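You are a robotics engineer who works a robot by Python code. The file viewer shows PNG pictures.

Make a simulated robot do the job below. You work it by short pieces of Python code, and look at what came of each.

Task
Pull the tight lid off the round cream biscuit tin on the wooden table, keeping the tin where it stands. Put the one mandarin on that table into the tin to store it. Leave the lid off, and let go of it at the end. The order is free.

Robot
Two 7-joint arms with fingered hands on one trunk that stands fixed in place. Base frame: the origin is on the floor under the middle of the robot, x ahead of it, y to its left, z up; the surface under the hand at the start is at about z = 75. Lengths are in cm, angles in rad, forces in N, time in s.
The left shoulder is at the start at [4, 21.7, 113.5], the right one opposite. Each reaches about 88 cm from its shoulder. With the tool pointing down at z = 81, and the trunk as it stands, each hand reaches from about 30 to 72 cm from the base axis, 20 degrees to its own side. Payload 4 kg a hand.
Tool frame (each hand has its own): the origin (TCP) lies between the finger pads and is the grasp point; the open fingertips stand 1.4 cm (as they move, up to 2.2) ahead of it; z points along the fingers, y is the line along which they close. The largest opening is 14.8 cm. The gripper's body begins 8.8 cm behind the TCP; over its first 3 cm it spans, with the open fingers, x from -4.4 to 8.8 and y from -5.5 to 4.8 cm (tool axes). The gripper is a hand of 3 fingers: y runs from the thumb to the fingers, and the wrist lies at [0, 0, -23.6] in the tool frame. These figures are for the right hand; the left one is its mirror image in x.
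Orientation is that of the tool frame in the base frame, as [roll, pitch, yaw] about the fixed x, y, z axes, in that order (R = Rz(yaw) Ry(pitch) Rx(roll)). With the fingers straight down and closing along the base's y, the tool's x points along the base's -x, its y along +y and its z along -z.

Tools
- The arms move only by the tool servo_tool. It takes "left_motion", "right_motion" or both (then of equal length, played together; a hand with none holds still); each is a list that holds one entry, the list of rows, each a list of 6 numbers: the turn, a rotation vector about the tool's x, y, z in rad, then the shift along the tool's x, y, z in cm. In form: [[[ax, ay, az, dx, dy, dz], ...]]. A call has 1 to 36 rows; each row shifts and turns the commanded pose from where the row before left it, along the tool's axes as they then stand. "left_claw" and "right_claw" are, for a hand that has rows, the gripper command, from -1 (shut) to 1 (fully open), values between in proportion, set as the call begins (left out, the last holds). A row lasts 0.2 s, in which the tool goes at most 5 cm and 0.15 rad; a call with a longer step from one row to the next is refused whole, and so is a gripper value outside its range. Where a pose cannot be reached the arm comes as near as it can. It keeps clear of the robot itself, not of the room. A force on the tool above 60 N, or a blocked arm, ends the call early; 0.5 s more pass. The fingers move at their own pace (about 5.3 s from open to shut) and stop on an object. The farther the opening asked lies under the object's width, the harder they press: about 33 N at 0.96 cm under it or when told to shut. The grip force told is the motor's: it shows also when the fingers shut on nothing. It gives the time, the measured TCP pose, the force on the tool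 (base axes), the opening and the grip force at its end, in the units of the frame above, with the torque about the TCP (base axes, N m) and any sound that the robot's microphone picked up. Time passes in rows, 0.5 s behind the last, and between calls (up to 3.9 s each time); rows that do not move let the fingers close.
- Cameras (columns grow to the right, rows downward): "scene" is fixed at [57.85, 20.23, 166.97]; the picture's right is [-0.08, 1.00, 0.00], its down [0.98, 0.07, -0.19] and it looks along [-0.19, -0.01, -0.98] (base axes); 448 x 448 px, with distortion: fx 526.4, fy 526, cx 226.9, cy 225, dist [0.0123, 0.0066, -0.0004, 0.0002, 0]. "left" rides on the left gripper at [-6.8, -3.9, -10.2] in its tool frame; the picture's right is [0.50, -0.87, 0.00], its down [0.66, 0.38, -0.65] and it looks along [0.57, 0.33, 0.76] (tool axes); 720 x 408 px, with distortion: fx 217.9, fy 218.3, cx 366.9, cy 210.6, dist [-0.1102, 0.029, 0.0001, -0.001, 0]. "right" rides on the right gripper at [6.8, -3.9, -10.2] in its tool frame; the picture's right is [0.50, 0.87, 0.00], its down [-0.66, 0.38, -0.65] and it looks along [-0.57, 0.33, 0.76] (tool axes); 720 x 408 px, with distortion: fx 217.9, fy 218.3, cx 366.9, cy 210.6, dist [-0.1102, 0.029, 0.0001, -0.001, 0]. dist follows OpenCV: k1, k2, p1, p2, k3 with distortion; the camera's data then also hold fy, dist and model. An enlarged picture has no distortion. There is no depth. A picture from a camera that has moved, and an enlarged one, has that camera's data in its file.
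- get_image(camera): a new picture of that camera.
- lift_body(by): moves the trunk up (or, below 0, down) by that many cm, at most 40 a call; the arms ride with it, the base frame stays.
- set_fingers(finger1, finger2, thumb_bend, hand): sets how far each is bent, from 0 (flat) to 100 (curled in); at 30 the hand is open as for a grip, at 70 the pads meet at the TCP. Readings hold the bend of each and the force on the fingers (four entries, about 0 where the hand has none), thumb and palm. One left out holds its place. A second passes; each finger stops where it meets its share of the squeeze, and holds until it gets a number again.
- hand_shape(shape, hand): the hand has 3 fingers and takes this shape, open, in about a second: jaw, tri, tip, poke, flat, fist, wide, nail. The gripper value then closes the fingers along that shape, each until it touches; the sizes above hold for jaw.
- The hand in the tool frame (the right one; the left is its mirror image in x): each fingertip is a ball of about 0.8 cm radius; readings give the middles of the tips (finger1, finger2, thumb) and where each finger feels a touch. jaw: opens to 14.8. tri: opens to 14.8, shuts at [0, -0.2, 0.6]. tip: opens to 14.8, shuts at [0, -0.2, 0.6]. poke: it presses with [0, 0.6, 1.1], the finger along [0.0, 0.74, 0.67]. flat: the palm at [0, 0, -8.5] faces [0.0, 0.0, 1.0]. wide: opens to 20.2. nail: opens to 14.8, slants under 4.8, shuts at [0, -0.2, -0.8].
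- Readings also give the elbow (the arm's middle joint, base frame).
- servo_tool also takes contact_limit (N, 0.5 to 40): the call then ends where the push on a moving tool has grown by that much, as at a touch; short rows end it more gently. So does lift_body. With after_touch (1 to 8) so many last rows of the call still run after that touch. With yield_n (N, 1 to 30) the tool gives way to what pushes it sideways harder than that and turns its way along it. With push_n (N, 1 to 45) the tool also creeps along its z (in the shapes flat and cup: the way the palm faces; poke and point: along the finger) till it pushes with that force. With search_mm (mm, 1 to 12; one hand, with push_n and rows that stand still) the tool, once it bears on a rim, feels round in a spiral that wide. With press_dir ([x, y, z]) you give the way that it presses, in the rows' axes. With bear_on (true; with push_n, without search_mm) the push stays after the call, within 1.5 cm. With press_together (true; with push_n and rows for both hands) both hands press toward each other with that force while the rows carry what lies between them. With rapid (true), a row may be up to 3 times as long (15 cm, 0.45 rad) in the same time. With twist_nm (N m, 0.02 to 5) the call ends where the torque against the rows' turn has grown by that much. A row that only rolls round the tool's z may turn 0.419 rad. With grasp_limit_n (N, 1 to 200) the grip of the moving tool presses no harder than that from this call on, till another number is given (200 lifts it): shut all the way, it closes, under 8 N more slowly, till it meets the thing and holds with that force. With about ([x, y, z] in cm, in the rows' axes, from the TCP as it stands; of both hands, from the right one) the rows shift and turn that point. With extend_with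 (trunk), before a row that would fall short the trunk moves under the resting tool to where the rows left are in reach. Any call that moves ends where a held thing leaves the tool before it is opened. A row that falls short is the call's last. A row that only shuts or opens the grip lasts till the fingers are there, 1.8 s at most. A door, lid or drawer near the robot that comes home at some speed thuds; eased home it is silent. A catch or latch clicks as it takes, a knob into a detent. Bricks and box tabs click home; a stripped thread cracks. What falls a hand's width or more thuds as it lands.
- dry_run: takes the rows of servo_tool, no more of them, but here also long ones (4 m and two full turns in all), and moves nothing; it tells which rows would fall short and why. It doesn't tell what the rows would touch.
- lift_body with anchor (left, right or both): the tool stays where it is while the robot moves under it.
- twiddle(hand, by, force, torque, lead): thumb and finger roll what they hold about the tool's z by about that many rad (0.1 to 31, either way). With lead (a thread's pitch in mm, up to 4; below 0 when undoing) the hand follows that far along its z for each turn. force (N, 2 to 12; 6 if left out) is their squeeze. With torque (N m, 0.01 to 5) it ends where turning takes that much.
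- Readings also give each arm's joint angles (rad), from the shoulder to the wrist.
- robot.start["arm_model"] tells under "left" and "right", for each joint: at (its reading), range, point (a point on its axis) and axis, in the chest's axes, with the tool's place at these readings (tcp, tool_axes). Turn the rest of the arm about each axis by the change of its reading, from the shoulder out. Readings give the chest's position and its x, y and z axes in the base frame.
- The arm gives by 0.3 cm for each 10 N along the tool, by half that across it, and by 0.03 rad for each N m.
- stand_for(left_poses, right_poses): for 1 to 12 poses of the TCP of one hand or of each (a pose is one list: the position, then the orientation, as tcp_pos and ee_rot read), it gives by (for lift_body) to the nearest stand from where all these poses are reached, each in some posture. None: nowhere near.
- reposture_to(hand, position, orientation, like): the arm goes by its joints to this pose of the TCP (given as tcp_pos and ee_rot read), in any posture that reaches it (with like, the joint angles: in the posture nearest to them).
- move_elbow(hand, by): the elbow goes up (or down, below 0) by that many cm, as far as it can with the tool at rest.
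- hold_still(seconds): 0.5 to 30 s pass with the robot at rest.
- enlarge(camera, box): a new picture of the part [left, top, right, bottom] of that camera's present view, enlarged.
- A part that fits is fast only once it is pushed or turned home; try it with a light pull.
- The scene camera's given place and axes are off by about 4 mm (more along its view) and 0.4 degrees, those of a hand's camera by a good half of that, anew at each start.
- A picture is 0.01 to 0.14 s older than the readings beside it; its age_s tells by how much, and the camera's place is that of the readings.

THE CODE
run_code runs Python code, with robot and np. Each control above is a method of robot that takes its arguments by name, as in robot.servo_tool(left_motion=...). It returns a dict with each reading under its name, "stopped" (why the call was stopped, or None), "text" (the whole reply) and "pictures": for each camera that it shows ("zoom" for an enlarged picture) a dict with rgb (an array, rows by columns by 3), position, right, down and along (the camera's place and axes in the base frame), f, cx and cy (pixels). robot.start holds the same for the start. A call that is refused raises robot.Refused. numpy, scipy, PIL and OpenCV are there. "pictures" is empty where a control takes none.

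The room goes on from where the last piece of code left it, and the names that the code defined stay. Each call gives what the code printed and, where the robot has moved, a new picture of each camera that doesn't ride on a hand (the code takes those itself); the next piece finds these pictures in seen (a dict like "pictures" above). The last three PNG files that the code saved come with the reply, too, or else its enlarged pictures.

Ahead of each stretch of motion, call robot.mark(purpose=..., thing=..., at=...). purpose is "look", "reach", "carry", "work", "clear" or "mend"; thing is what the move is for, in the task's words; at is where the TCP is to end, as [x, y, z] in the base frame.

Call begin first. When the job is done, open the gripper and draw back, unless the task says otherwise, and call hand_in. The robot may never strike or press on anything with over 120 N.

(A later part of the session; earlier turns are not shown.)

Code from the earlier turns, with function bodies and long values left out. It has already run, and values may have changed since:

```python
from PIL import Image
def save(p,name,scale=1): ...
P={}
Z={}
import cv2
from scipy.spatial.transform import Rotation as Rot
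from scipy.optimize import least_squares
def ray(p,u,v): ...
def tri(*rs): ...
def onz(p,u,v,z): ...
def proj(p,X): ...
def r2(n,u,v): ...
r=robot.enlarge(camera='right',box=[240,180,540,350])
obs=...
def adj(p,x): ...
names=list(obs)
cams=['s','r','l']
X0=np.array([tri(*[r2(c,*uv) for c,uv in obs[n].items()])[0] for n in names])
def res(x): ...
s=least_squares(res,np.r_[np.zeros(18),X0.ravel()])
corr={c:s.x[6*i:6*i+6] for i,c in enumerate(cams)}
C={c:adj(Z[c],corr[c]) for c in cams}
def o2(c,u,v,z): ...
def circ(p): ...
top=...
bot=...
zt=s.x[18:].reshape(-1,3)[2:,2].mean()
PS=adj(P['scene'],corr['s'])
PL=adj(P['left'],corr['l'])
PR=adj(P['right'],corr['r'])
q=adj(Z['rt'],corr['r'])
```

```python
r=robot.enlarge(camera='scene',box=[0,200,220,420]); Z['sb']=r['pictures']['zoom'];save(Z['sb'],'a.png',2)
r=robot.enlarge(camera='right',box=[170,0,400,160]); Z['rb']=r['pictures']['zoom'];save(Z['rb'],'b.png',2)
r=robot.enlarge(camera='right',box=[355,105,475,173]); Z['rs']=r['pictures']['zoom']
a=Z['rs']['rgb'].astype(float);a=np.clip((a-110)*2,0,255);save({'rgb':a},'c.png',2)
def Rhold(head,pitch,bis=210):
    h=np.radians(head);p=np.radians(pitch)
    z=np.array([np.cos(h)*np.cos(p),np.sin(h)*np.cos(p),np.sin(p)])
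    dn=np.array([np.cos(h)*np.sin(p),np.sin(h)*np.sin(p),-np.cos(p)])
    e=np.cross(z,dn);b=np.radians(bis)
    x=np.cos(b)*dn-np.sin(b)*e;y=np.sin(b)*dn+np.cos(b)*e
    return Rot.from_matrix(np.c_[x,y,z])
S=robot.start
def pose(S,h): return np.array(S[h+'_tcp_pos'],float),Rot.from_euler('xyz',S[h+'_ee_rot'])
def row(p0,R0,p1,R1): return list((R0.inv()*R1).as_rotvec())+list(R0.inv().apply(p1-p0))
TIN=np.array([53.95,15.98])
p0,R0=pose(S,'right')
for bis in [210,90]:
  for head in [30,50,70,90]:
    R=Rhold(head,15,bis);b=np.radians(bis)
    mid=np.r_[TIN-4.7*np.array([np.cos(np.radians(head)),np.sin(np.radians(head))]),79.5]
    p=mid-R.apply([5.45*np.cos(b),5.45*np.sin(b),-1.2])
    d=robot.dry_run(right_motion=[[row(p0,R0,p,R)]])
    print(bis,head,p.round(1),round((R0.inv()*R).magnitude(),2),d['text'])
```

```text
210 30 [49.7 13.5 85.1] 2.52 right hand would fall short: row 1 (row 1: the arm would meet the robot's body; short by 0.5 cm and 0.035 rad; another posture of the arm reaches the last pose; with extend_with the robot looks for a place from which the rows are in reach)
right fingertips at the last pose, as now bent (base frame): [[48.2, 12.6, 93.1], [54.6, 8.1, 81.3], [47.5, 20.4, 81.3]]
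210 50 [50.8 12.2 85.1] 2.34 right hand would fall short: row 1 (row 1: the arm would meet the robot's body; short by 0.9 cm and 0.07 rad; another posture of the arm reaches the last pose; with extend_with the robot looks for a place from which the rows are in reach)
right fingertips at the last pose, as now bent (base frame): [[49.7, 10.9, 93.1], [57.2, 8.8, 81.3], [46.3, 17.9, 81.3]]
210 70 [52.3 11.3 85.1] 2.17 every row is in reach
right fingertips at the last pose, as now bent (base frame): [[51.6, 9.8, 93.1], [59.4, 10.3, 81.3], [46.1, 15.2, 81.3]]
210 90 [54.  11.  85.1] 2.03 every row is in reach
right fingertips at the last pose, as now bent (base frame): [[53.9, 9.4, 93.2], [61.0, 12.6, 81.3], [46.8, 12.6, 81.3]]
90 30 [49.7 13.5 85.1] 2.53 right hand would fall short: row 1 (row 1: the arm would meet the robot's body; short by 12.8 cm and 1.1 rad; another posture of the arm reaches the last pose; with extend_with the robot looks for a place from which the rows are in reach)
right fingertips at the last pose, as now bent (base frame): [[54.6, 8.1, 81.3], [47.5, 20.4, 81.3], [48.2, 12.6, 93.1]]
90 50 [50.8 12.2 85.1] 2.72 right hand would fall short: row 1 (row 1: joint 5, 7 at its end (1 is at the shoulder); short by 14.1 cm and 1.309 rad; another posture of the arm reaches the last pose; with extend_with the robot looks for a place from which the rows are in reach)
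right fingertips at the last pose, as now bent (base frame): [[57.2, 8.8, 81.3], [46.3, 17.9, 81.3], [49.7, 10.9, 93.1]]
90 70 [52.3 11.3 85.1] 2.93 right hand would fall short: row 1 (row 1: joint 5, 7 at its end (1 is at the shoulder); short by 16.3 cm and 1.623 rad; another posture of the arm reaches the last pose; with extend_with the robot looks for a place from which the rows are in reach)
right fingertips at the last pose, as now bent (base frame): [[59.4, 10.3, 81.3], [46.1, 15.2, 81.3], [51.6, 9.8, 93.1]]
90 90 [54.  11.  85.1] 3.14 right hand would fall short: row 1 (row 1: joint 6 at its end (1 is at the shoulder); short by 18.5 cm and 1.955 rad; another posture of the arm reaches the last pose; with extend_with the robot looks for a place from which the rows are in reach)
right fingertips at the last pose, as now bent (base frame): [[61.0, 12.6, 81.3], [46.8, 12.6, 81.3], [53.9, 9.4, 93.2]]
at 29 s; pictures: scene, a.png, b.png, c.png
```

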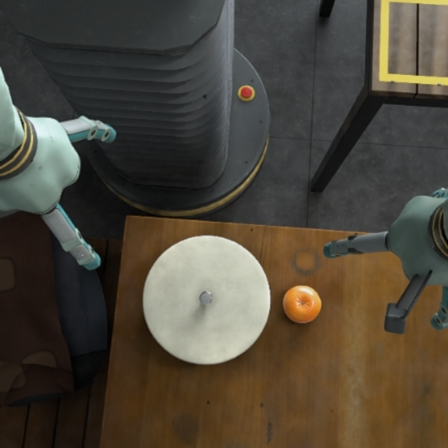

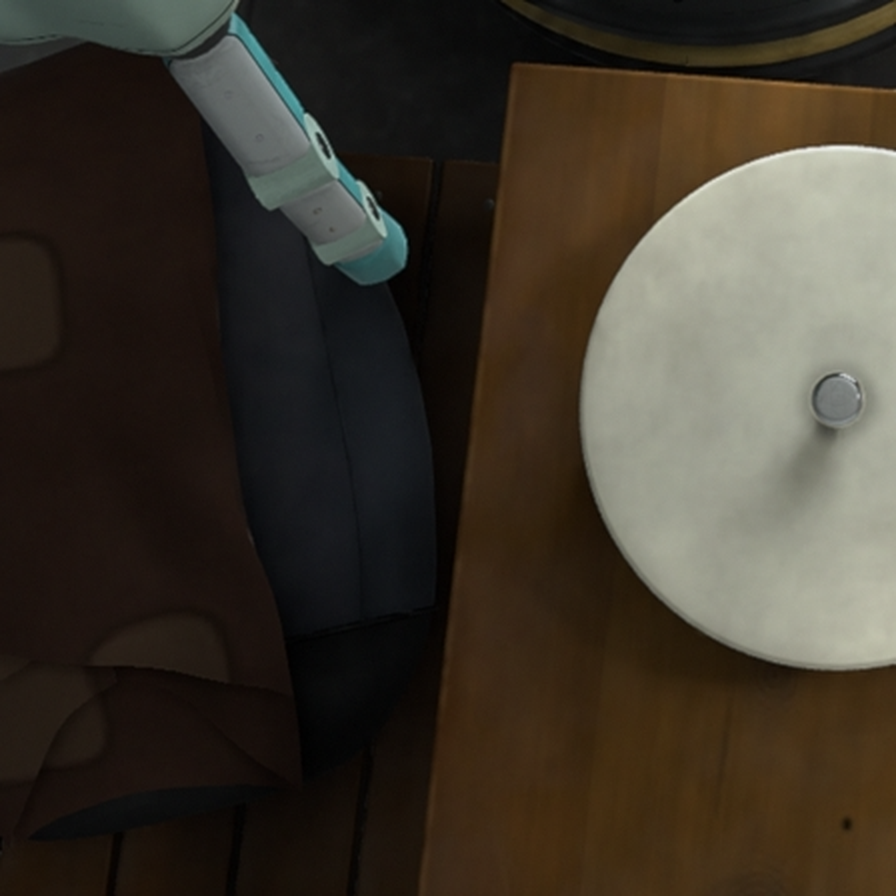

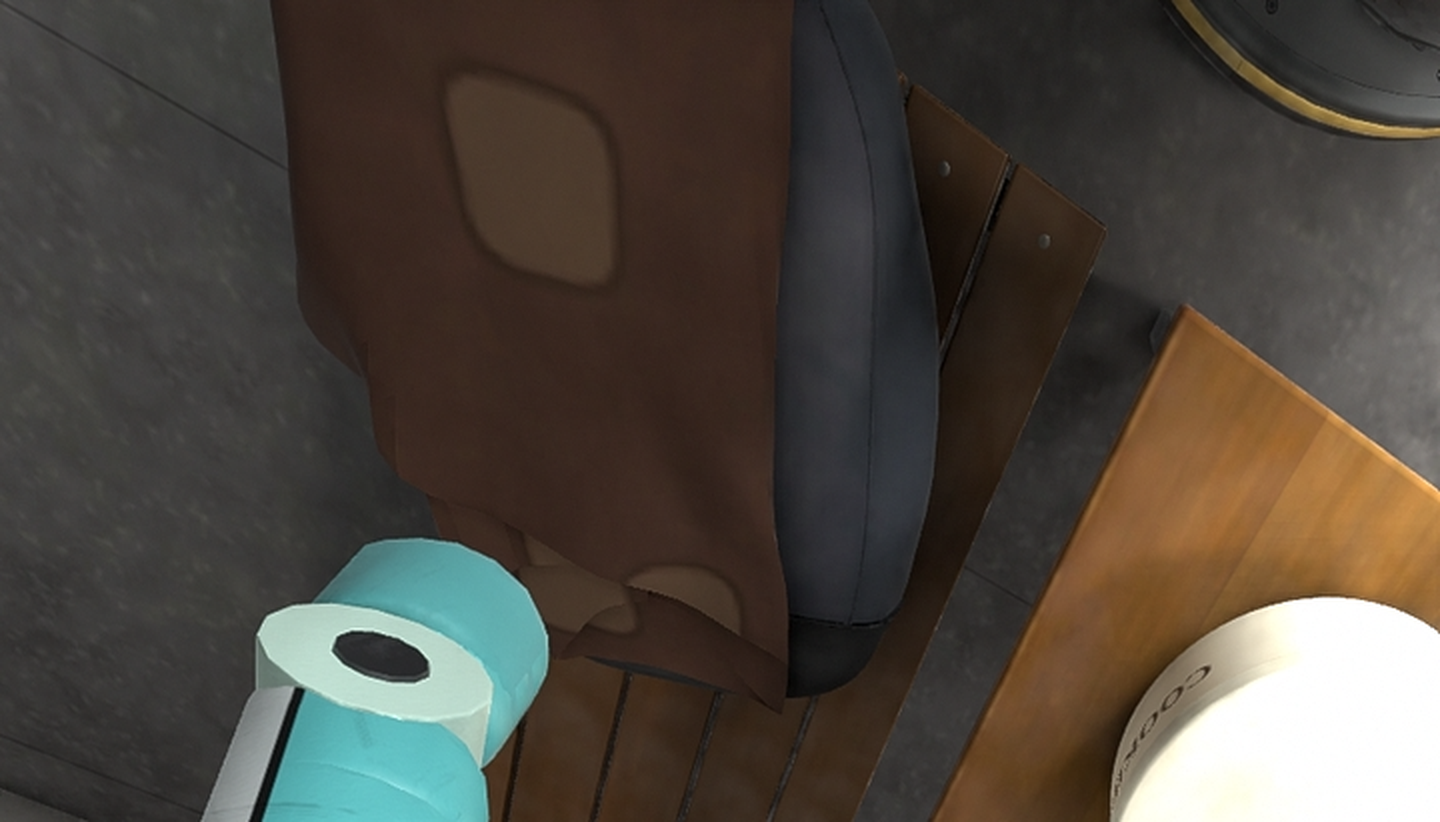

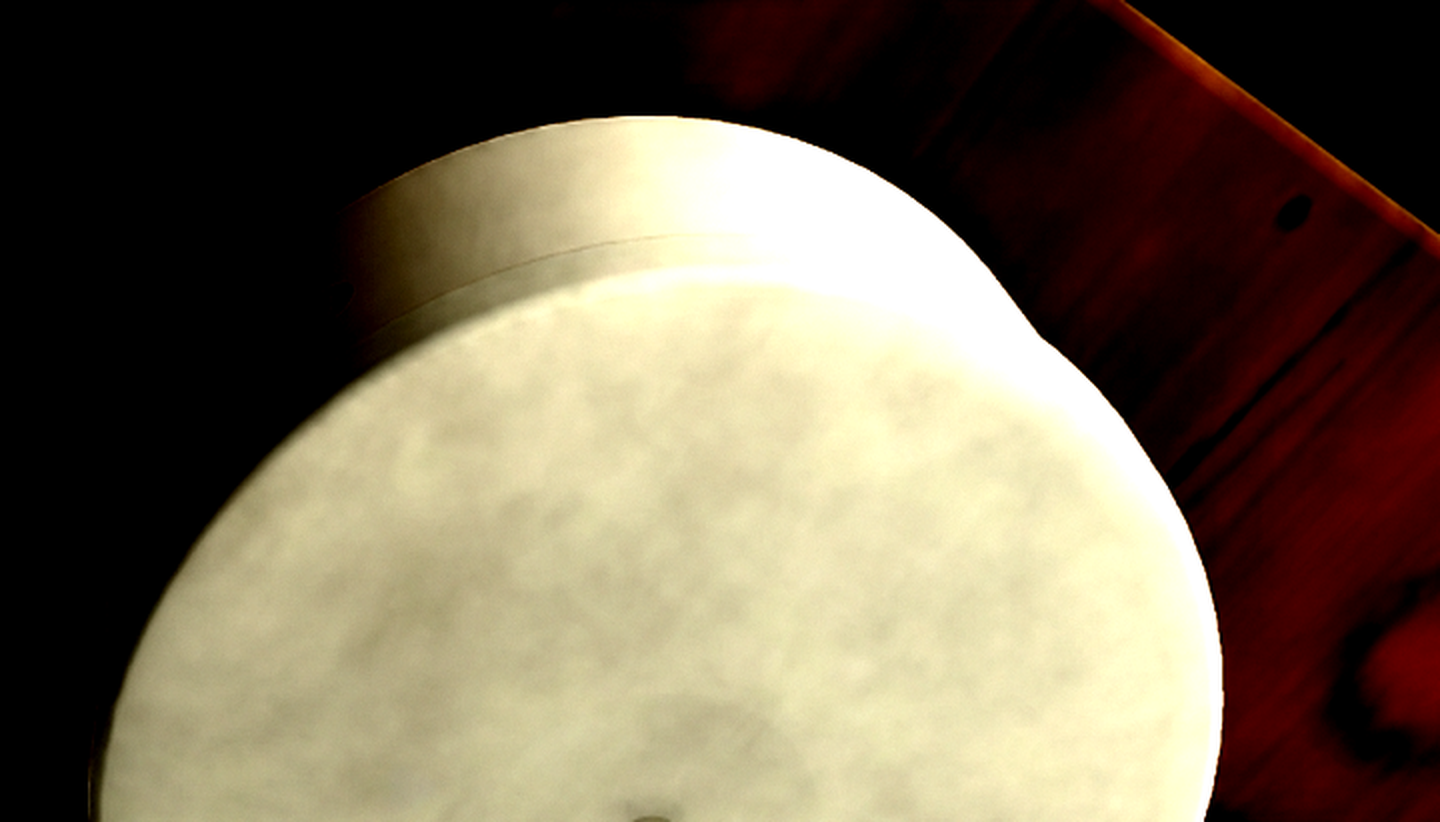

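```python
for n in ['sb','sk']:C[n]=adj(Z[n],corr['s'])
for n in ['rb','rs','rk']:C[n]=adj(Z[n],corr['r'])
def c2(n,u,v): return ray(C[n],(u+.5)/2-.5,(v+.5)/2-.5)
for a,b in [((302,787),(782,712)),((60,365),(613,283)),((360,622),(850,625)),((490,204),(1046,241)),((119,668),(628,585))]:
    print(tri(c2('sb',*a),c2('rb',*b)))
def oncyl(rr,c,r):
    o,d=rr;q=o[:2]-c;a=d[:2]@d[:2];b=q@d[:2];t=(-b-np.sqrt(b*b-a*(q@q-r*r)))/a;return (o+t*d).round(2)
print('skirt',oncyl(c2('rs',600,243),TIN,9.98),oncyl(c2('rs',500,271),TIN,9.98),oncyl(c2('l',443,60),TIN,9.98))
print('top edge',oncyl(c2('rs',600,277),TIN,9.98),oncyl(c2('rs',600,292),TIN,9.7))
print('knob top',tri(c2('sk',446,443),c2('rk',706,448)))
# finger joints seen from the right camera, on the side face of the finger
camT=dict(P['right']);camT.update(position=np.array([6.8,-3.9,-10.2]),right=np.array([.5,.866,0]),down=np.array([-.655,.378,-.654]),along=np.array([-.567,.327,.756]))
def fj(u,v,az,off):
    o,d=ray(camT,u/2,v/2);a=np.radians(az);er=np.array([np.cos(a),np.sin(a),0]);n=np.array([-np.sin(a),np.cos(a),0]);n*=np.sign(n@o)
    X=o+d*(off-n@o)/(n@d);return round(X@er,2),round(X[2],2)
print(fj(390,360,-90,1),fj(421,257,-90,.9),fj(1078,365,30,1),fj(1042,259,30,.9))
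robot.mark(purpose='reach',thing='biscuit tin',at=[52.3,11.3,85.1])
S=robot.hand_shape(shape='wide',hand='right');print(S['text'])
P['rw']=robot.get_image(camera='right')['pictures']['right'];save(P['rw'],'a.png',2)
```

```text
(array([ 73.67, -10.9 ,  54.39]), [0.01, 0.01])
(array([ 53.79, -24.06,  59.67]), [0.02, 0.02])
(array([65.34, -8.7 , 55.36]), [0.04, 0.04])
(array([42.32, -6.77, 45.22]), [0.01, 0.01])
(array([ 68.38, -20.2 ,  58.27]), [0.63, 0.63])
skirt [46.34  9.53 82.19] [47.47  8.39 82.25] [54.86 25.92 82.46]
top edge [46.47  9.38 83.6 ] [46.68  9.56 83.46]
knob top (array([53.91, 15.97, 85.52]), [0.01, 0.01])
(np.float64(6.89), np.float64(-4.63)) (np.float64(8.1), np.float64(-1.45)) (np.float64(6.88), np.float64(-4.77)) (np.float64(8.06), np.float64(-1.48))
time: 30.0
left_tcp_pos: [48.63, 39.42, 106.51]
left_ee_rot: [-3.139, -0.001, -3.141]
left_wrist_force: [0.0, 0.5, 1.0]
left_wrist_torque: [0.01, 0.04, 0.01]
left_gripper_width: 14.77
left_gripper_force: 0.0
left_shape: jaw
left_bend: [30.0, 30.0, 30.0]
left_finger forces: [0.1, 0.0, 0.0, 0.1, 0.0, 0.0]
left_fingertips: [[-7.11, 4.16, 0.65], [7.09, 4.12, 0.58], [-0.01, -8.17, 0.65]]
left_joint angles: [1.988, 1.011, -1.649, 1.557, -2.218, 2.339, -1.871]
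left_elbow: [24.11, 50.99, 122.18]
right_tcp_pos: [45.23, 0.62, 111.52]
right_ee_rot: [-3.14, -0.004, 3.14]
right_wrist_force: [-0.4, -0.5, -0.5]
right_wrist_torque: [-0.01, 0.01, -0.01]
right_gripper_width: 20.19
right_gripper_force: 0.0
right_shape: wide
right_bend: [5.0, 5.0, 0.0]
right_finger forces: [0.0, 0.1, 0.0, 0.0, 0.0, 0.0]
right_fingertips: [[9.54, 5.53, -1.09], [-9.55, 5.52, -1.14], [-0.02, -10.88, -1.35]]
right_joint angles: [1.99, 0.192, -1.464, 1.518, -1.944, 2.206, 2.182]
right_elbow: [37.37, -26.01, 128.61]
trunk travel left (down, up): [-30.6, 20.0]
chest position: [0.64, 0.27, 113.48]
chest axes: [[1.0, 0.0, -0.0045], [0.0, 1.0, -0.0017], [0.0045, 0.0017, 1.0]]
at 31 s; pictures: scene, a.png
```

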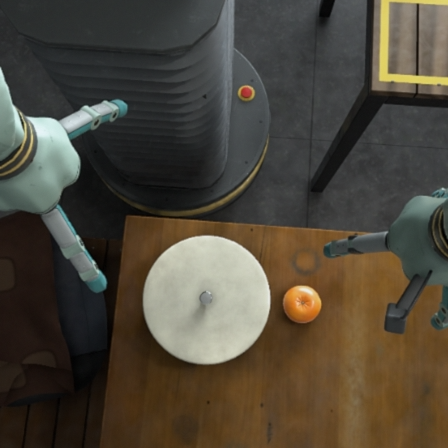

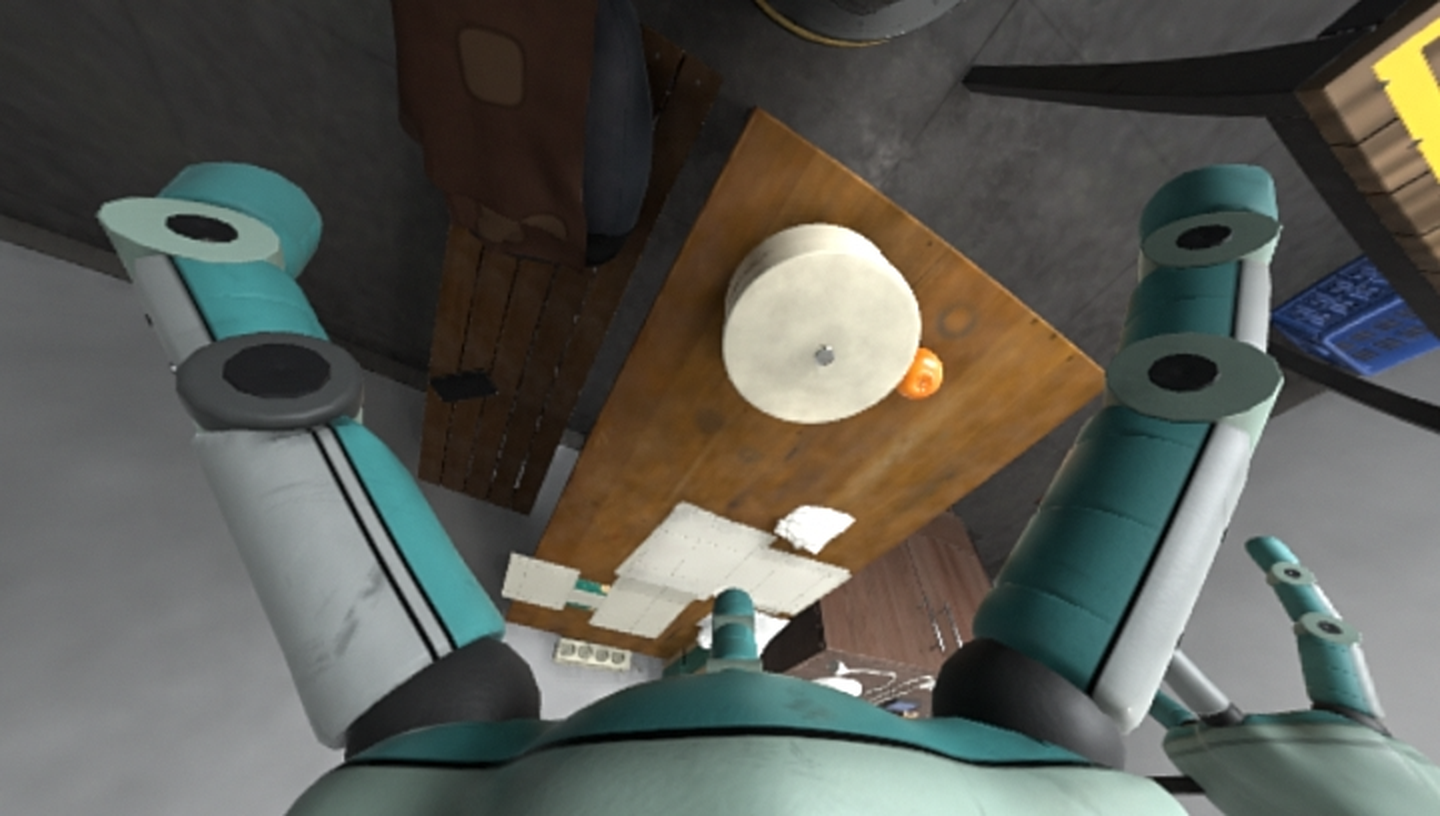

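```python
print(fj(276,368,-90,1),fj(202,228,-90,.9),fj(1183,371,30,1),fj(1203,238,30,.9))
a,b=fj(1183,371,30,1),fj(1203,238,30,.9)
FW=np.array([(3.5,-8.5),a,b,(11.03,-1.1)]);TW=np.array([(3.5,-8.5),fj(276,368,-90,1),fj(202,228,-90,.9),(10.88,-1.35)])
def fpts(F,az):
    az=np.radians(az);out=[]
    rad=[1.1,1.0,.9,.8]
    for i in range(3):
        for t in np.linspace(0,1,5):
            q=F[i]*(1-t)+F[i+1]*t;out.append([q[0]*np.cos(az),q[0]*np.sin(az),q[1],rad[i]*(1-t)+rad[i+1]*t])
    return np.array(out)
f1,f2,th=fpts(FW,30),fpts(FW,150),fpts(TW,-90)
def clear(X,r,top=83.8):
    dr=np.linalg.norm(X[:,:2]-TIN,axis=1)
    body=np.where(X[:,2]<top,dr-9.75,np.hypot(np.maximum(dr-9.75,0),X[:,2]-top))-r
    dz=np.maximum(np.maximum(82.2-X[:,2],X[:,2]-top),0)
    return body,np.hypot(np.maximum(dr-10,0),dz)-r
def holdpose(head,pitch,dist,ztip):
    R=Rhold(head,pitch,210);hd=np.array([np.cos(np.radians(head)),np.sin(np.radians(head))])
    return np.r_[TIN-dist*hd,ztip]-R.apply((f2[-1,:3]+th[-1,:3])/2),R
for pitch in [0,10,15,20,27]:
  for dist in [4.7,5.0,5.4]:
    p,R=holdpose(70,pitch,dist,79)
    X=p+R.apply(f2[:,:3]);b,l=clear(X,f2[:,3]);X2=p+R.apply(th[:,:3]);b2,l2=clear(X2,th[:,3])
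    Y=p+R.apply(f1[:,:3])
    print(pitch,dist,b[[0,2,4,7,9,12,14]].round(2),b2[[0,2,4,7,9,12,14]].round(2),'lid',l.min().round(2),'top tip',Y[-1].round(1),np.linalg.norm(Y[-1,:2]-TIN).round(1),'lid+3',clear(Y,f1[:,3],87)[1].min().round(1),'palm',(p+R.apply([0,0,-8.5])).round(1))
```

```text
(np.float64(7.88), np.float64(-5.57)) (np.float64(10.51), np.float64(-3.3)) (np.float64(7.83), np.float64(-5.6)) (np.float64(10.04), np.float64(-2.95))
0 4.7 [ 1.49  0.78  0.54  0.21  0.11 -0.   -0.02] [1.52 0.84 0.62 0.57 0.75 0.38 0.09] lid 0.63 top tip [52.3 11.7 95.5] 4.6 lid+3 1.1 palm [49.8  4.7 84.5]
0 5.0 [1.78 1.06 0.78 0.42 0.29 0.16 0.12] [1.81 1.11 0.86 0.78 0.93 0.54 0.23] lid 0.89 top tip [52.2 11.4 95.5] 4.9 lid+3 1.4 palm [49.7  4.5 84.5]
0 5.4 [2.17 1.42 1.11 0.71 0.54 0.38 0.31] [2.2  1.47 1.18 1.07 1.18 0.77 0.43] lid 1.24 top tip [52.1 11.  95.5] 5.3 lid+3 1.7 palm [49.6  4.1 84.5]
10 4.7 [ 2.01  1.12  0.71  0.3   0.14  0.01 -0.02] [2.04 1.17 0.78 0.64 0.75 0.39 0.1 ] lid 1.46 top tip [51.3  9.  95.3] 7.4 lid+3 1.9 palm [49.5  4.  83.1]
10 5.0 [2.3  1.4  0.95 0.51 0.32 0.17 0.11] [2.33 1.44 1.02 0.86 0.93 0.55 0.24] lid 1.67 top tip [51.2  8.7 95.3] 7.7 lid+3 2.2 palm [49.4  3.7 83.1]
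10 5.4 [2.69 1.77 1.28 0.81 0.58 0.39 0.3 ] [2.72 1.81 1.35 1.15 1.18 0.77 0.43] lid 1.98 top tip [51.1  8.3 95.3] 8.1 lid+3 2.6 palm [49.3  3.3 83.1]
15 4.7 [ 2.18  1.23  0.75  0.32  0.14  0.01 -0.02] [2.21 1.27 0.82 0.65 0.74 0.38 0.1 ] lid 1.91 top tip [50.9  7.7 95. ] 8.9 lid+3 2.4 palm [49.4  3.7 82.4]
15 5.0 [2.48 1.5  0.99 0.54 0.33 0.17 0.11] [2.51 1.55 1.06 0.87 0.92 0.54 0.24] lid 2.1 top tip [50.8  7.4 95. ] 9.2 lid+3 2.7 palm [49.3  3.4 82.4]
15 5.4 [2.87 1.87 1.32 0.83 0.58 0.39 0.3 ] [2.9  1.91 1.39 1.16 1.17 0.77 0.43] lid 2.37 top tip [50.6  7.  95. ] 9.6 lid+3 3.1 palm [49.2  3.  82.4]
20 4.7 [ 2.3   1.29  0.76  0.32  0.14  0.01 -0.02] [2.33 1.33 0.83 0.65 0.72 0.37 0.1 ] lid 2.37 top tip [50.4  6.4 94.6] 10.2 lid+3 3.0 palm [49.3  3.4 81.7]
20 5.0 [2.59 1.57 1.   0.54 0.32 0.17 0.11] [2.62 1.61 1.07 0.86 0.9  0.53 0.24] lid 2.46 top tip [50.3  6.1 94.6] 10.5 lid+3 3.3 palm [49.2  3.1 81.7]
20 5.4 [2.98 1.93 1.33 0.83 0.57 0.39 0.3 ] [3.01 1.98 1.4  1.15 1.15 0.76 0.43] lid 2.5 top tip [50.2  5.7 94.6] 10.9 lid+3 3.7 palm [49.1  2.7 81.7]
27 4.7 [ 2.36  1.3   0.73  0.3   0.12  0.   -0.02] [2.39 1.35 0.8  0.61 0.67 0.35 0.1 ] lid 2.42 top tip [49.8  4.6 93.8] 12.1 lid+3 3.8 palm [49.2  3.2 80.6]
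27 5.0 [2.65 1.58 0.97 0.51 0.3  0.16 0.11] [2.68 1.62 1.04 0.82 0.85 0.51 0.23] lid 2.45 top tip [49.7  4.4 93.8] 12.4 lid+3 4.1 palm [49.1  2.9 80.6]
27 5.4 [3.04 1.95 1.3  0.81 0.55 0.38 0.3 ] [3.07 1.99 1.37 1.11 1.1  0.73 0.43] lid 2.49 top tip [49.5  4.  93.8] 12.8 lid+3 4.5 palm [49.   2.5 80.6]
at 31 s; pictures: none, as the robot has not moved
```

```python
from math import comb
def ease(n,a=0.22):
    t=(np.arange(n)+.5)/n;v=np.minimum(1,np.minimum(t,1-t)/a);return np.cumsum(v)/v.sum()
def path(p0,R0,ctrl,R1,n,rot_end=1.0,rot_start=0.0):
    pts=np.array([p0]+[np.array(c,float) for c in ctrl]);k=len(pts)-1
    u=np.linspace(0,1,400);B=sum(comb(k,i)*(u**i*(1-u)**(k-i))[:,None]*pts[i] for i in range(k+1))
    L=np.r_[0,np.cumsum(np.linalg.norm(np.diff(B,axis=0),axis=1))];L/=L[-1]
    rv=(R0.inv()*R1).as_rotvec();out=[(p0,R0)]
    for s_ in ease(n):
        out.append((np.array([np.interp(s_,L,B[:,j]) for j in range(3)]),R0*Rot.from_rotvec(rv*np.clip((s_-rot_start)/(rot_end-rot_start),0,1))))
    return out
def rows(ps): return [[[float(v) for v in row(*ps[i],*ps[i+1])] for i in range(len(ps)-1)]]
def brief(S):
    print('t',S['time'],'stopped',S['stopped'])
    for h in['left','right']:
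        print(h,*[f"{k}={S.get(h+'_'+k)}" for k in['tcp_pos','ee_rot','wrist_force','wrist_torque','gripper_width','gripper_force','bend','finger forces','fingertips']])
    known=set(robot.start.keys())
    print({k:v for k,v in S.items() if k not in known})
DOWN=Rot.from_euler('xyz',[np.pi,0,np.pi])
KNOB=np.array([53.93,15.97,85.5])
pH,RH=holdpose(70,12,7.5,79.5)
pr=path(*pose(S,'right'),[[46,-3,100],[47,-4,86],pH],RH,26,rot_end=.9)
pl=path(*pose(S,'left'),[[52,26,106],[53.93,16,102],[53.93,15.97,90.5]],DOWN,26)
for (p,R),(q,Q) in zip(pr[::2],pl[::2]):
    F=np.r_[f1,f2,th];X=p+R.apply(F[:,:3])
    dl=min(np.linalg.norm(X-(q+[0,0,h]),axis=1).min() for h in range(0,26,2))
    print(p.round(1),'tin',clear(X,F[:,3])[0].min().round(1),'zmin',X[:,2].min().round(1),'left axis',dl.round(1))
print(np.linalg.norm(np.array(rows(pr)[0])[:,:3],axis=1).max())
d=robot.dry_run(left_motion=rows(pl),right_motion=rows(pr));print(d['text'])
if 'fall short' not in d['text']:
    robot.mark(purpose='reach',thing='lid knob and biscuit tin',at=[53.93,15.97,85.8])
    S=robot.servo_tool(left_motion=rows(pl),right_motion=rows(pr),left_claw=-0.48);print(S['text'])
    for c in['left','right']:
        P[c+'1']=robot.get_image(camera=c)['pictures'][c];save(P[c+'1'],c+'1.png',2)
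```

```text
[ 45.2   0.6 111.5] tin 28.0 zmin 112.6 left axis 33.9
[ 45.3   0.5 111. ] tin 27.5 zmin 112.0 left axis 33.7
[ 45.4  -0.  109.3] tin 26.0 zmin 109.2 left axis 33.3
[ 45.6  -0.7 106.5] tin 23.5 zmin 104.7 left axis 31.6
[ 45.8  -1.3 103.3] tin 20.6 zmin 99.6 left axis 29.2
[ 46.2  -1.7 100. ] tin 17.6 zmin 94.8 left axis 26.9
[46.6 -1.7 96.8] tin 14.8 zmin 90.4 left axis 24.8
[47.1 -1.3 93.6] tin 12.0 zmin 86.5 left axis 22.6
[47.8 -0.2 90.5] tin 9.6 zmin 83.3 left axis 20.4
[48.7  1.7 88. ] tin 7.4 zmin 81.0 left axis 17.9
[49.7  4.3 86.2] tin 5.2 zmin 80.0 left axis 15.6
[50.6  6.8 85.4] tin 3.0 zmin 79.6 left axis 13.2
[51.2  8.5 85.2] tin 1.8 zmin 79.3 left axis 11.4
[51.3  9.  85.1] tin 1.5 zmin 79.3 left axis 10.8
0.11688907023074953
every row is in reach
left fingertips at the last pose, as now bent (base frame): [[61.0, 19.9, 90.0], [46.8, 19.9, 90.0], [53.9, 7.6, 90.0]]
right fingertips at the last pose, as now bent (base frame): [[50.1, 5.7, 95.6], [60.3, 5.7, 79.6], [42.4, 12.1, 79.5]]
time: 42.0
left_tcp_pos: [53.92, 15.89, 90.67]
left_ee_rot: [-3.139, -0.001, -3.141]
left_wrist_force: [0.5, -0.6, -0.1]
left_wrist_torque: [0.0, 0.02, 0.02]
left_gripper_width: 3.79
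left_gripper_force: 0.0
left_shape: jaw
left_bend: [60.0, 60.0, 60.0]
left_finger forces: [0.0, 0.0, 0.0, 0.1, 0.0, 0.0]
left_fingertips: [[-2.28, 1.27, 0.6], [2.27, 1.25, 0.61], [-0.01, -2.71, 0.5]]
left_joint angles: [1.522, 0.548, -1.463, 1.587, -2.29, 2.03, -1.213]
left_elbow: [36.59, 37.95, 112.16]
right_tcp_pos: [51.37, 9.13, 85.12]
right_ee_rot: [1.163, -1.009, -3.139]
right_wrist_force: [0.2, -0.3, 0.1]
right_wrist_torque: [0.0, 0.01, -0.01]
right_gripper_width: 20.19
right_gripper_force: 0.1
right_shape: wide
right_bend: [5.0, 5.0, 0.0]
right_finger forces: [0.1, 0.0, 0.0, 0.0, 0.1, 0.0]
right_fingertips: [[9.51, 5.43, -1.24], [-9.56, 5.48, -1.19], [-0.02, -10.88, -1.35]]
right_joint angles: [0.312, 0.11, -0.468, 1.47, -1.395, 0.888, 2.34]
right_elbow: [17.84, -24.31, 79.54]
left joints allow a turn about the tool's z of: [1.92, -4.538]
right joints allow a turn about the tool's z of: [0.698, -3.142]
trunk travel left (down, up): [-30.6, 20.0]
chest position: [0.46, -0.01, 113.43]
chest axes: [[1.0, 0.0, -0.0044], [0.0, 1.0, -0.0006], [0.0044, 0.0006, 1.0]]
at 44 s; pictures: scene, left1.png, right1.png
```

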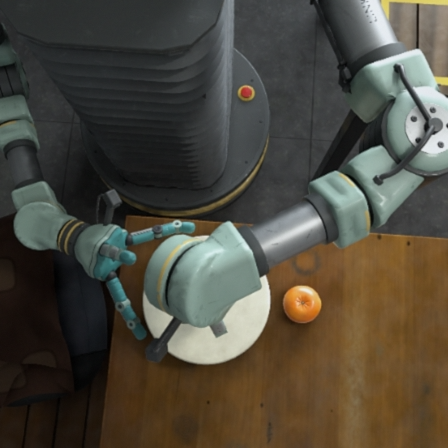

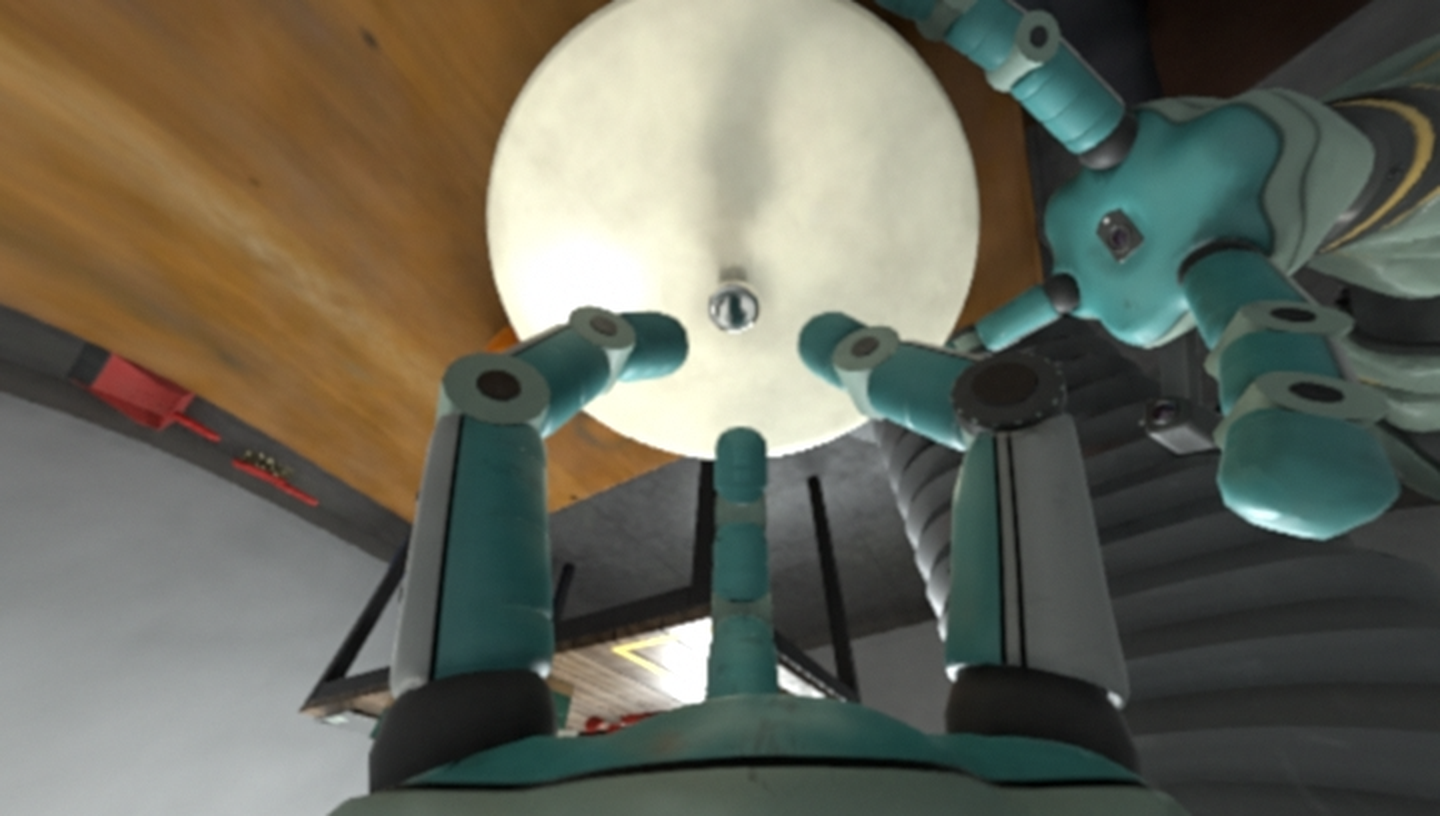

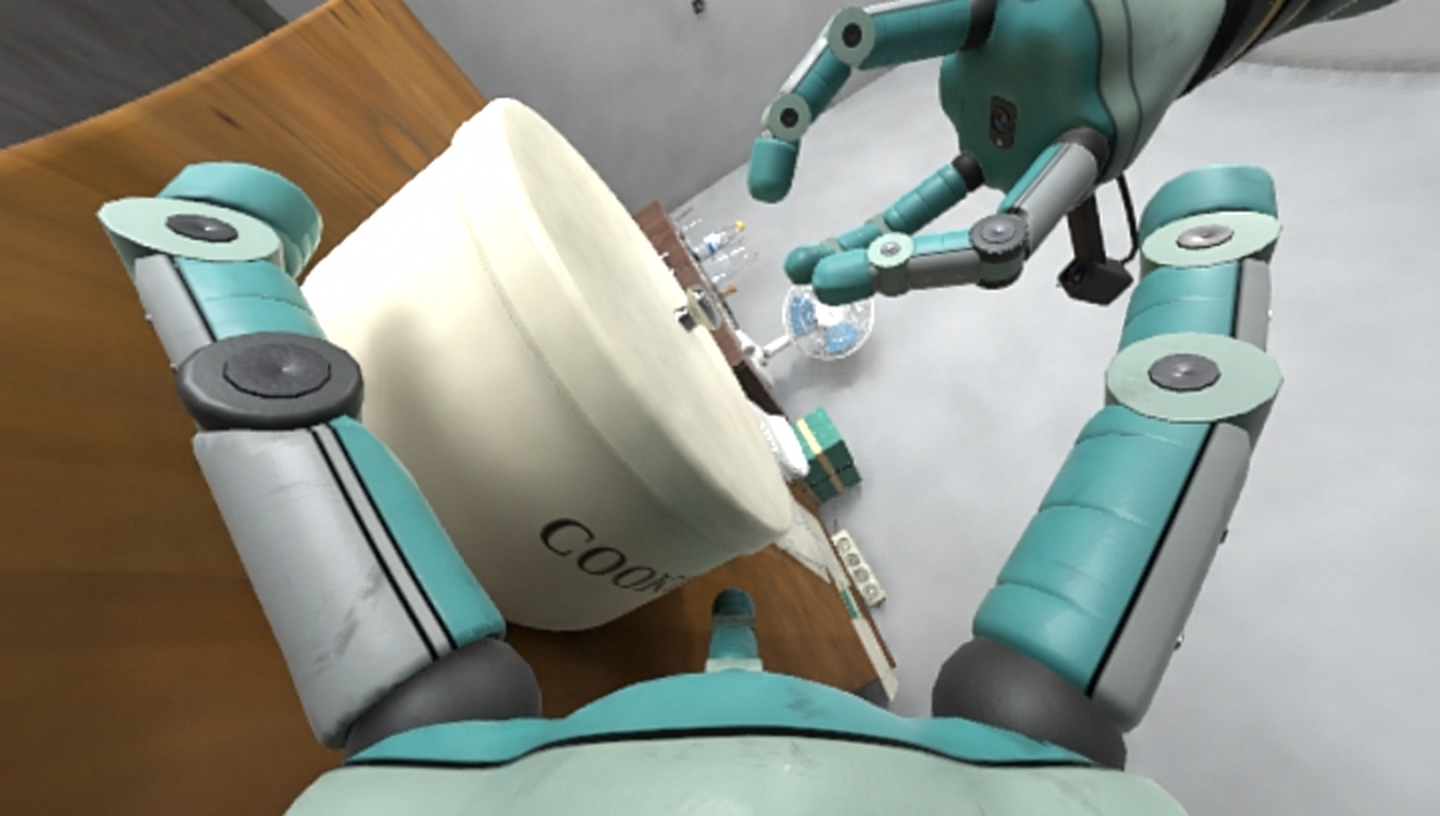

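```python
from PIL import ImageDraw
def adjh(p,c):
    b=Z[c];M0=np.c_[b['right'],b['down'],b['along']];M=np.c_[p['right'],p['down'],p['along']];T=M@M0.T
    return adj(p,np.r_[T@corr[c][:3],T@corr[c][3:]])
def ring(c,r,z,n=72): a=np.linspace(0,2*np.pi,n);return np.c_[c[0]+r*np.cos(a),c[1]+r*np.sin(a),np.full(n,z)]
def over(p,sets,name,sc=2):
    im=Image.fromarray(p['rgb'].astype(np.uint8));im=im.resize((im.width*sc,im.height*sc),Image.LANCZOS);d=ImageDraw.Draw(im)
    for X,col in sets:
        for u,v in (proj(p,X)+.5)*sc-.5: d.ellipse([u-1,v-1,u+1,v+1],fill=col)
    im.save(name)
C['rk1']=adjh(robot.enlarge(camera='right',box=[300,120,420,188])['pictures']['zoom'],'r')
C['lk1']=adjh(robot.enlarge(camera='left',box=[307,120,427,188])['pictures']['zoom'],'l')
C['rt1']=adjh(robot.enlarge(camera='right',box=[130,30,430,330])['pictures']['zoom'],'r')
k=[(ring(KNOB,1.05,85.2,24),'red'),(KNOB,'blue'),(ring(KNOB,.55,83.8,12),'green')]
over(C['rk1'],k,'a.png');over(C['lk1'],k,'b.png')
over(C['rt1'],[(ring(TIN,10,83.5),'red'),(ring(TIN,10,82.2),'blue'),(ring(TIN,9.75,75.1),'green'),(ring(TIN,9.75,79.5),'magenta')],'c.png')
```

```text
at 49 s; pictures: a.png, b.png, c.png
```

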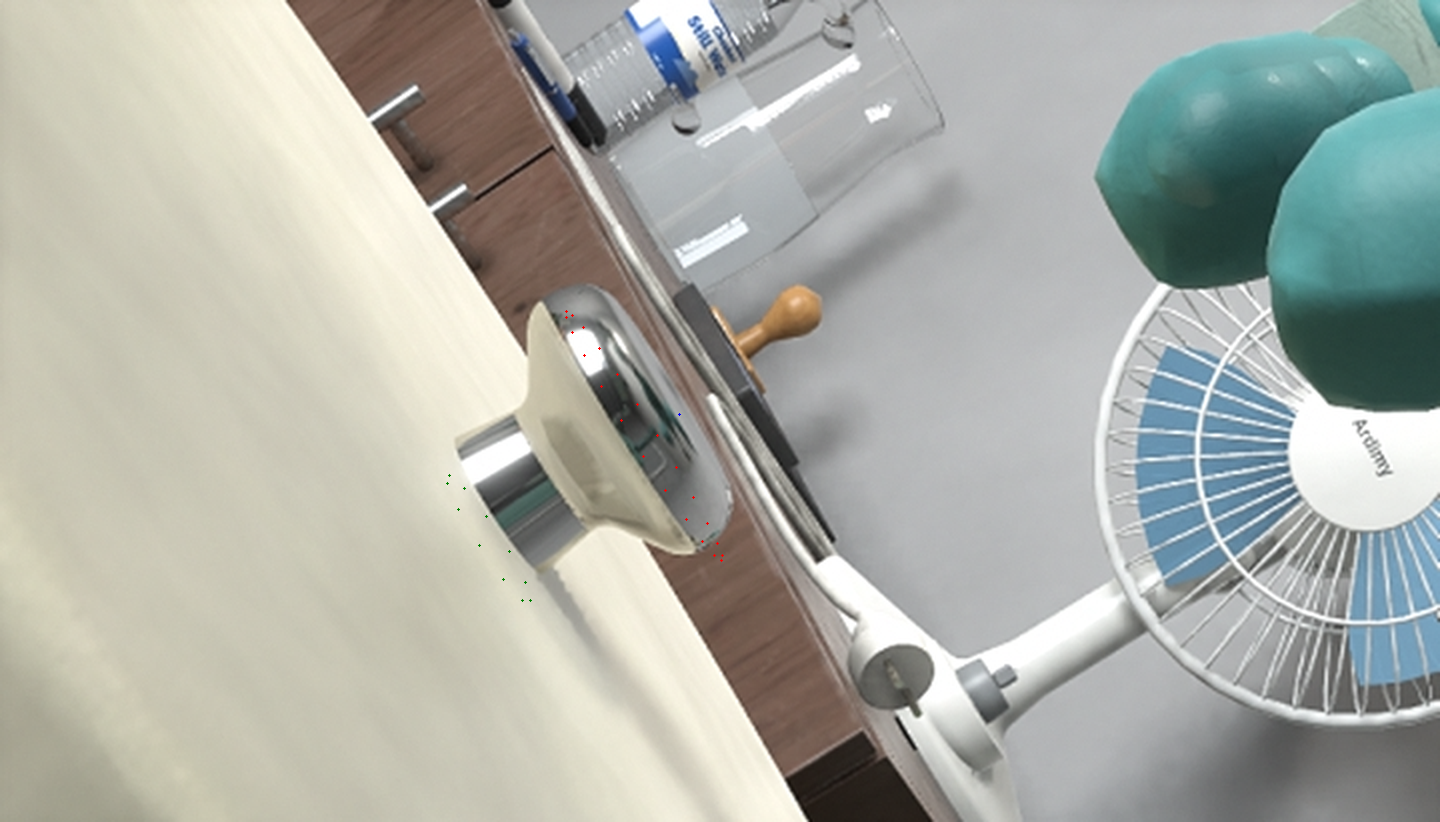

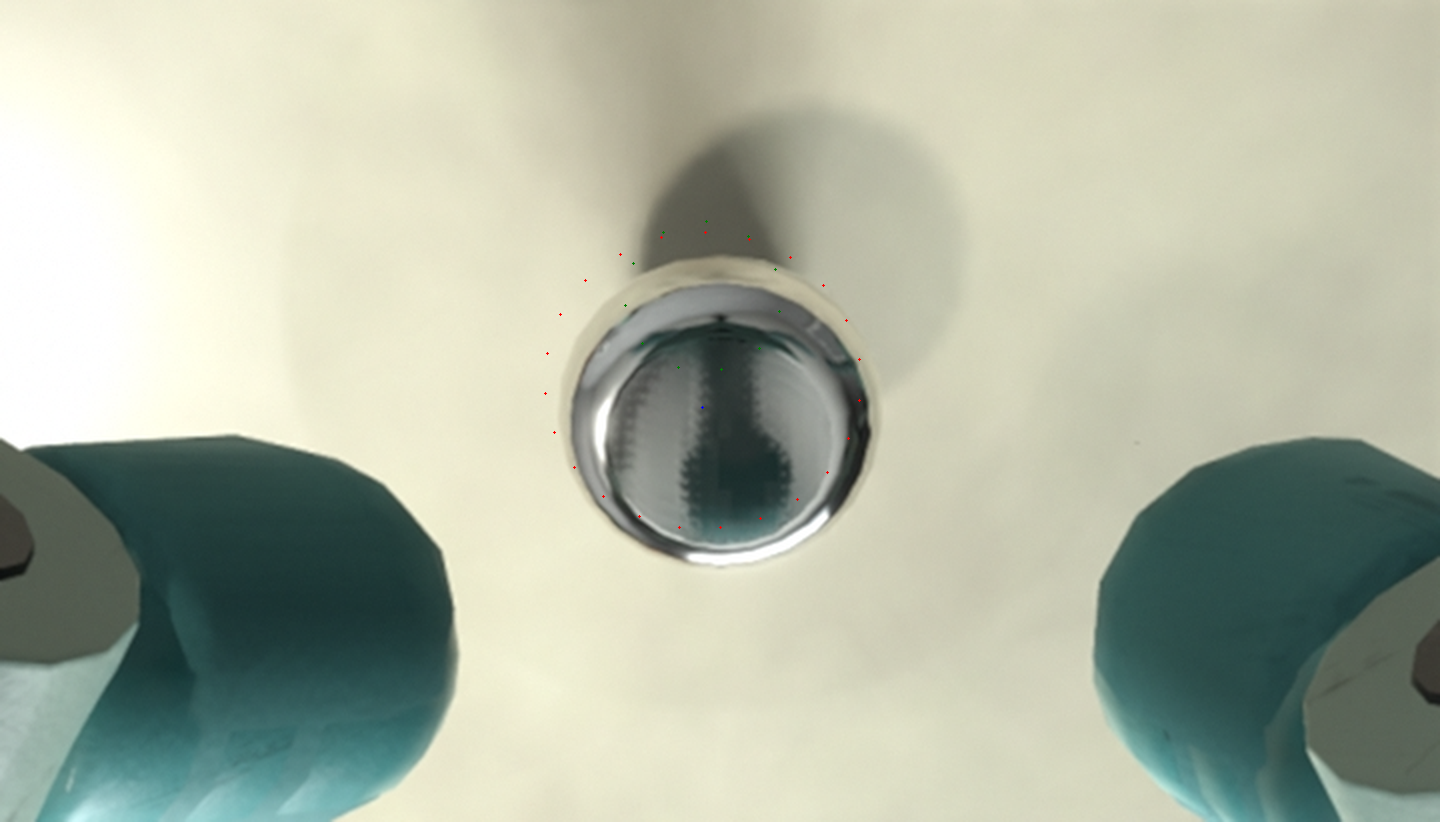

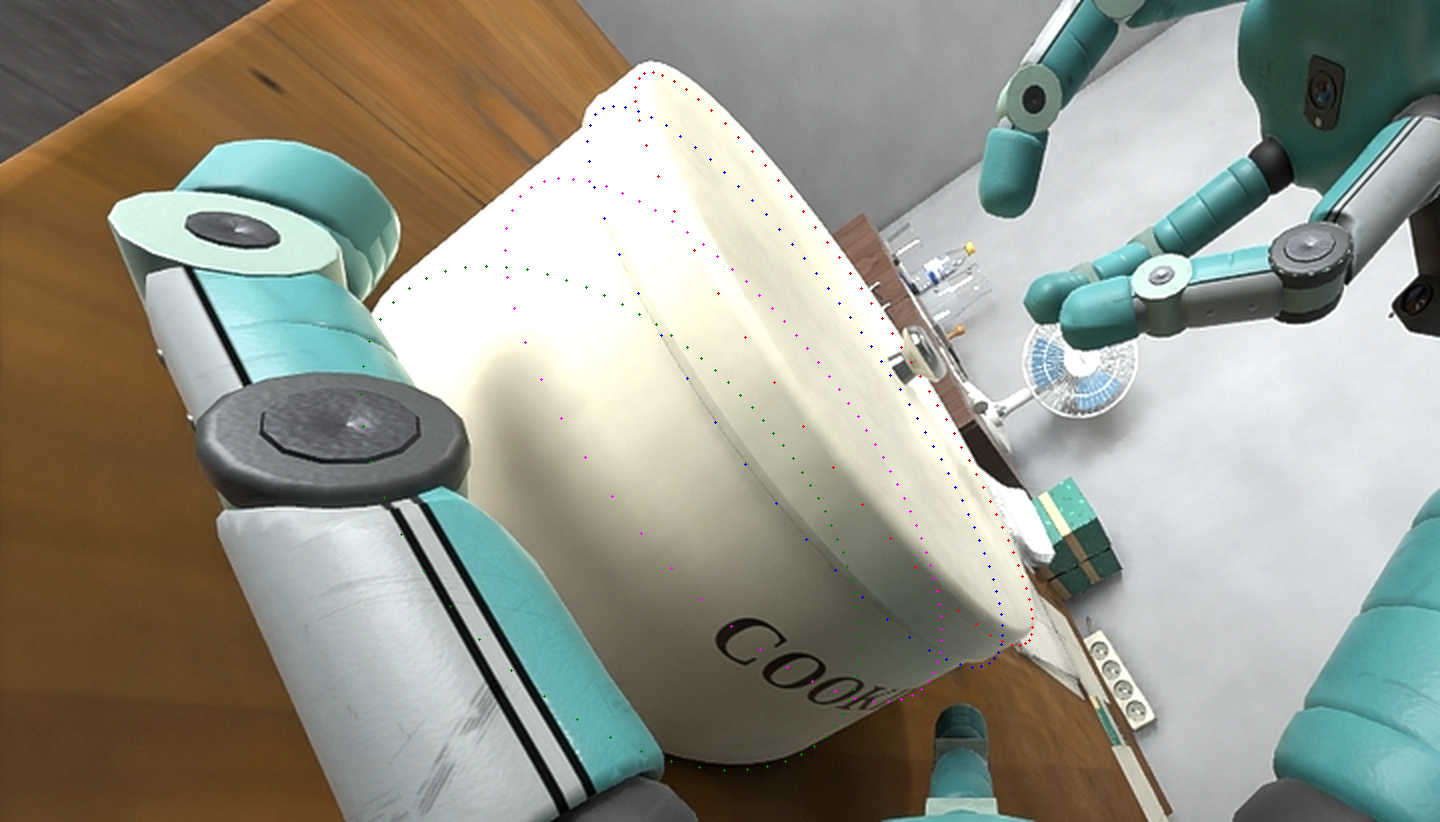

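```python
print('head mid',tri(c2('rk1',631,419),c2('lk1',720,411)))
p,R=pose(S,'left');T=p+R.apply(S['left_fingertips'])
q=C['lk1'];uv=(proj(q,T)+.5)*2;dep=(T-q['position'])@q['along'];print(uv,0.8*q['f']*2/dep,T.round(2))
q=C['rt1'];uv=(proj(q,T)+.5)*2;dep=(T-q['position'])@q['along'];print(uv,0.8*q['f']*2/dep)
o,d=c2('rk1',497,506);t=np.linalg.norm(KNOB[:2]-o[:2])/np.linalg.norm(d[:2]);print('base',o+d*t)
print(C['lk1']['f']*2/((KNOB-C['lk1']['position'])@C['lk1']['along']))
```

```text
head mid (array([53.71, 15.96, 85.19]), [0.01, 0.01])
[[ 252.57146343  573.1816715 ]
 [ 725.13202661 1167.24655192]
 [1202.00041432  578.68510464]] [165.12183103 136.52480075 166.43397412] [[56.2  17.16 90.06]
 [51.65 17.14 90.06]
 [53.93 13.18 90.18]]
[[1052.94068587  306.63188362]
 [1013.72753492  203.9105071 ]
 [1093.1405516   323.58152113]] [20.98649147 25.57395366 26.23476424]
base [53.79791646 16.08288701 83.98676613]
152.59792978669157
at 49 s; pictures: none, as the robot has not moved
```

```python
TIN=np.array([53.88,16.0])
pH,RH=holdpose(70,12,5.05,79.4)
pr=path(*pose(S,'right'),[pH],RH,11)
pl=path(*pose(S,'left'),[[53.9,16.0,85.5]],DOWN,11)
robot.mark(purpose='reach',thing='lid knob and biscuit tin',at=[53.9,16.0,85.5])
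S=robot.servo_tool(left_motion=rows(pl),right_motion=rows(pr),contact_limit=5);brief(S)
for c in['left','right']:
    P[c+'2']=robot.get_image(camera=c)['pictures'][c];save(P[c+'2'],c+'2.png',2)
```

```text
t 52.8 stopped None
left tcp_pos=[53.8, 15.97, 85.48] ee_rot=[3.137, -0.004, 3.141] wrist_force=[-0.3, -0.6, 0.4] wrist_torque=[0.01, 0.02, 0.01] gripper_width=3.81 gripper_force=0.1 bend=[60.0, 60.0, 60.0] finger forces=[0.1, 0.0, 0.0, 0.0, 0.9, 0.1] fingertips=[[-2.28, 1.27, 0.6], [2.27, 1.25, 0.61], [-0.01, -2.71, 0.5]]
right tcp_pos=[52.03, 11.13, 85.07] ee_rot=[1.165, -1.009, -3.141] wrist_force=[0.1, -0.1, -0.9] wrist_torque=[-0.02, 0.01, -0.02] gripper_width=20.19 gripper_force=0.1 bend=[5.0, 5.0, 0.0] finger forces=[0.1, 0.0, 0.0, 0.0, 0.0, 0.0] fingertips=[[9.51, 5.43, -1.24], [-9.56, 5.48, -1.19], [-0.02, -10.88, -1.35]]
{'left_touch': [None, None, [-0.21, -2.88, 1.49]], "left joints allow a turn about the tool's z of": [1.92, -4.538], "right joints allow a turn about the tool's z of": [0.698, -0.698]}
at 55 s; pictures: scene, left2.png, right2.png
```

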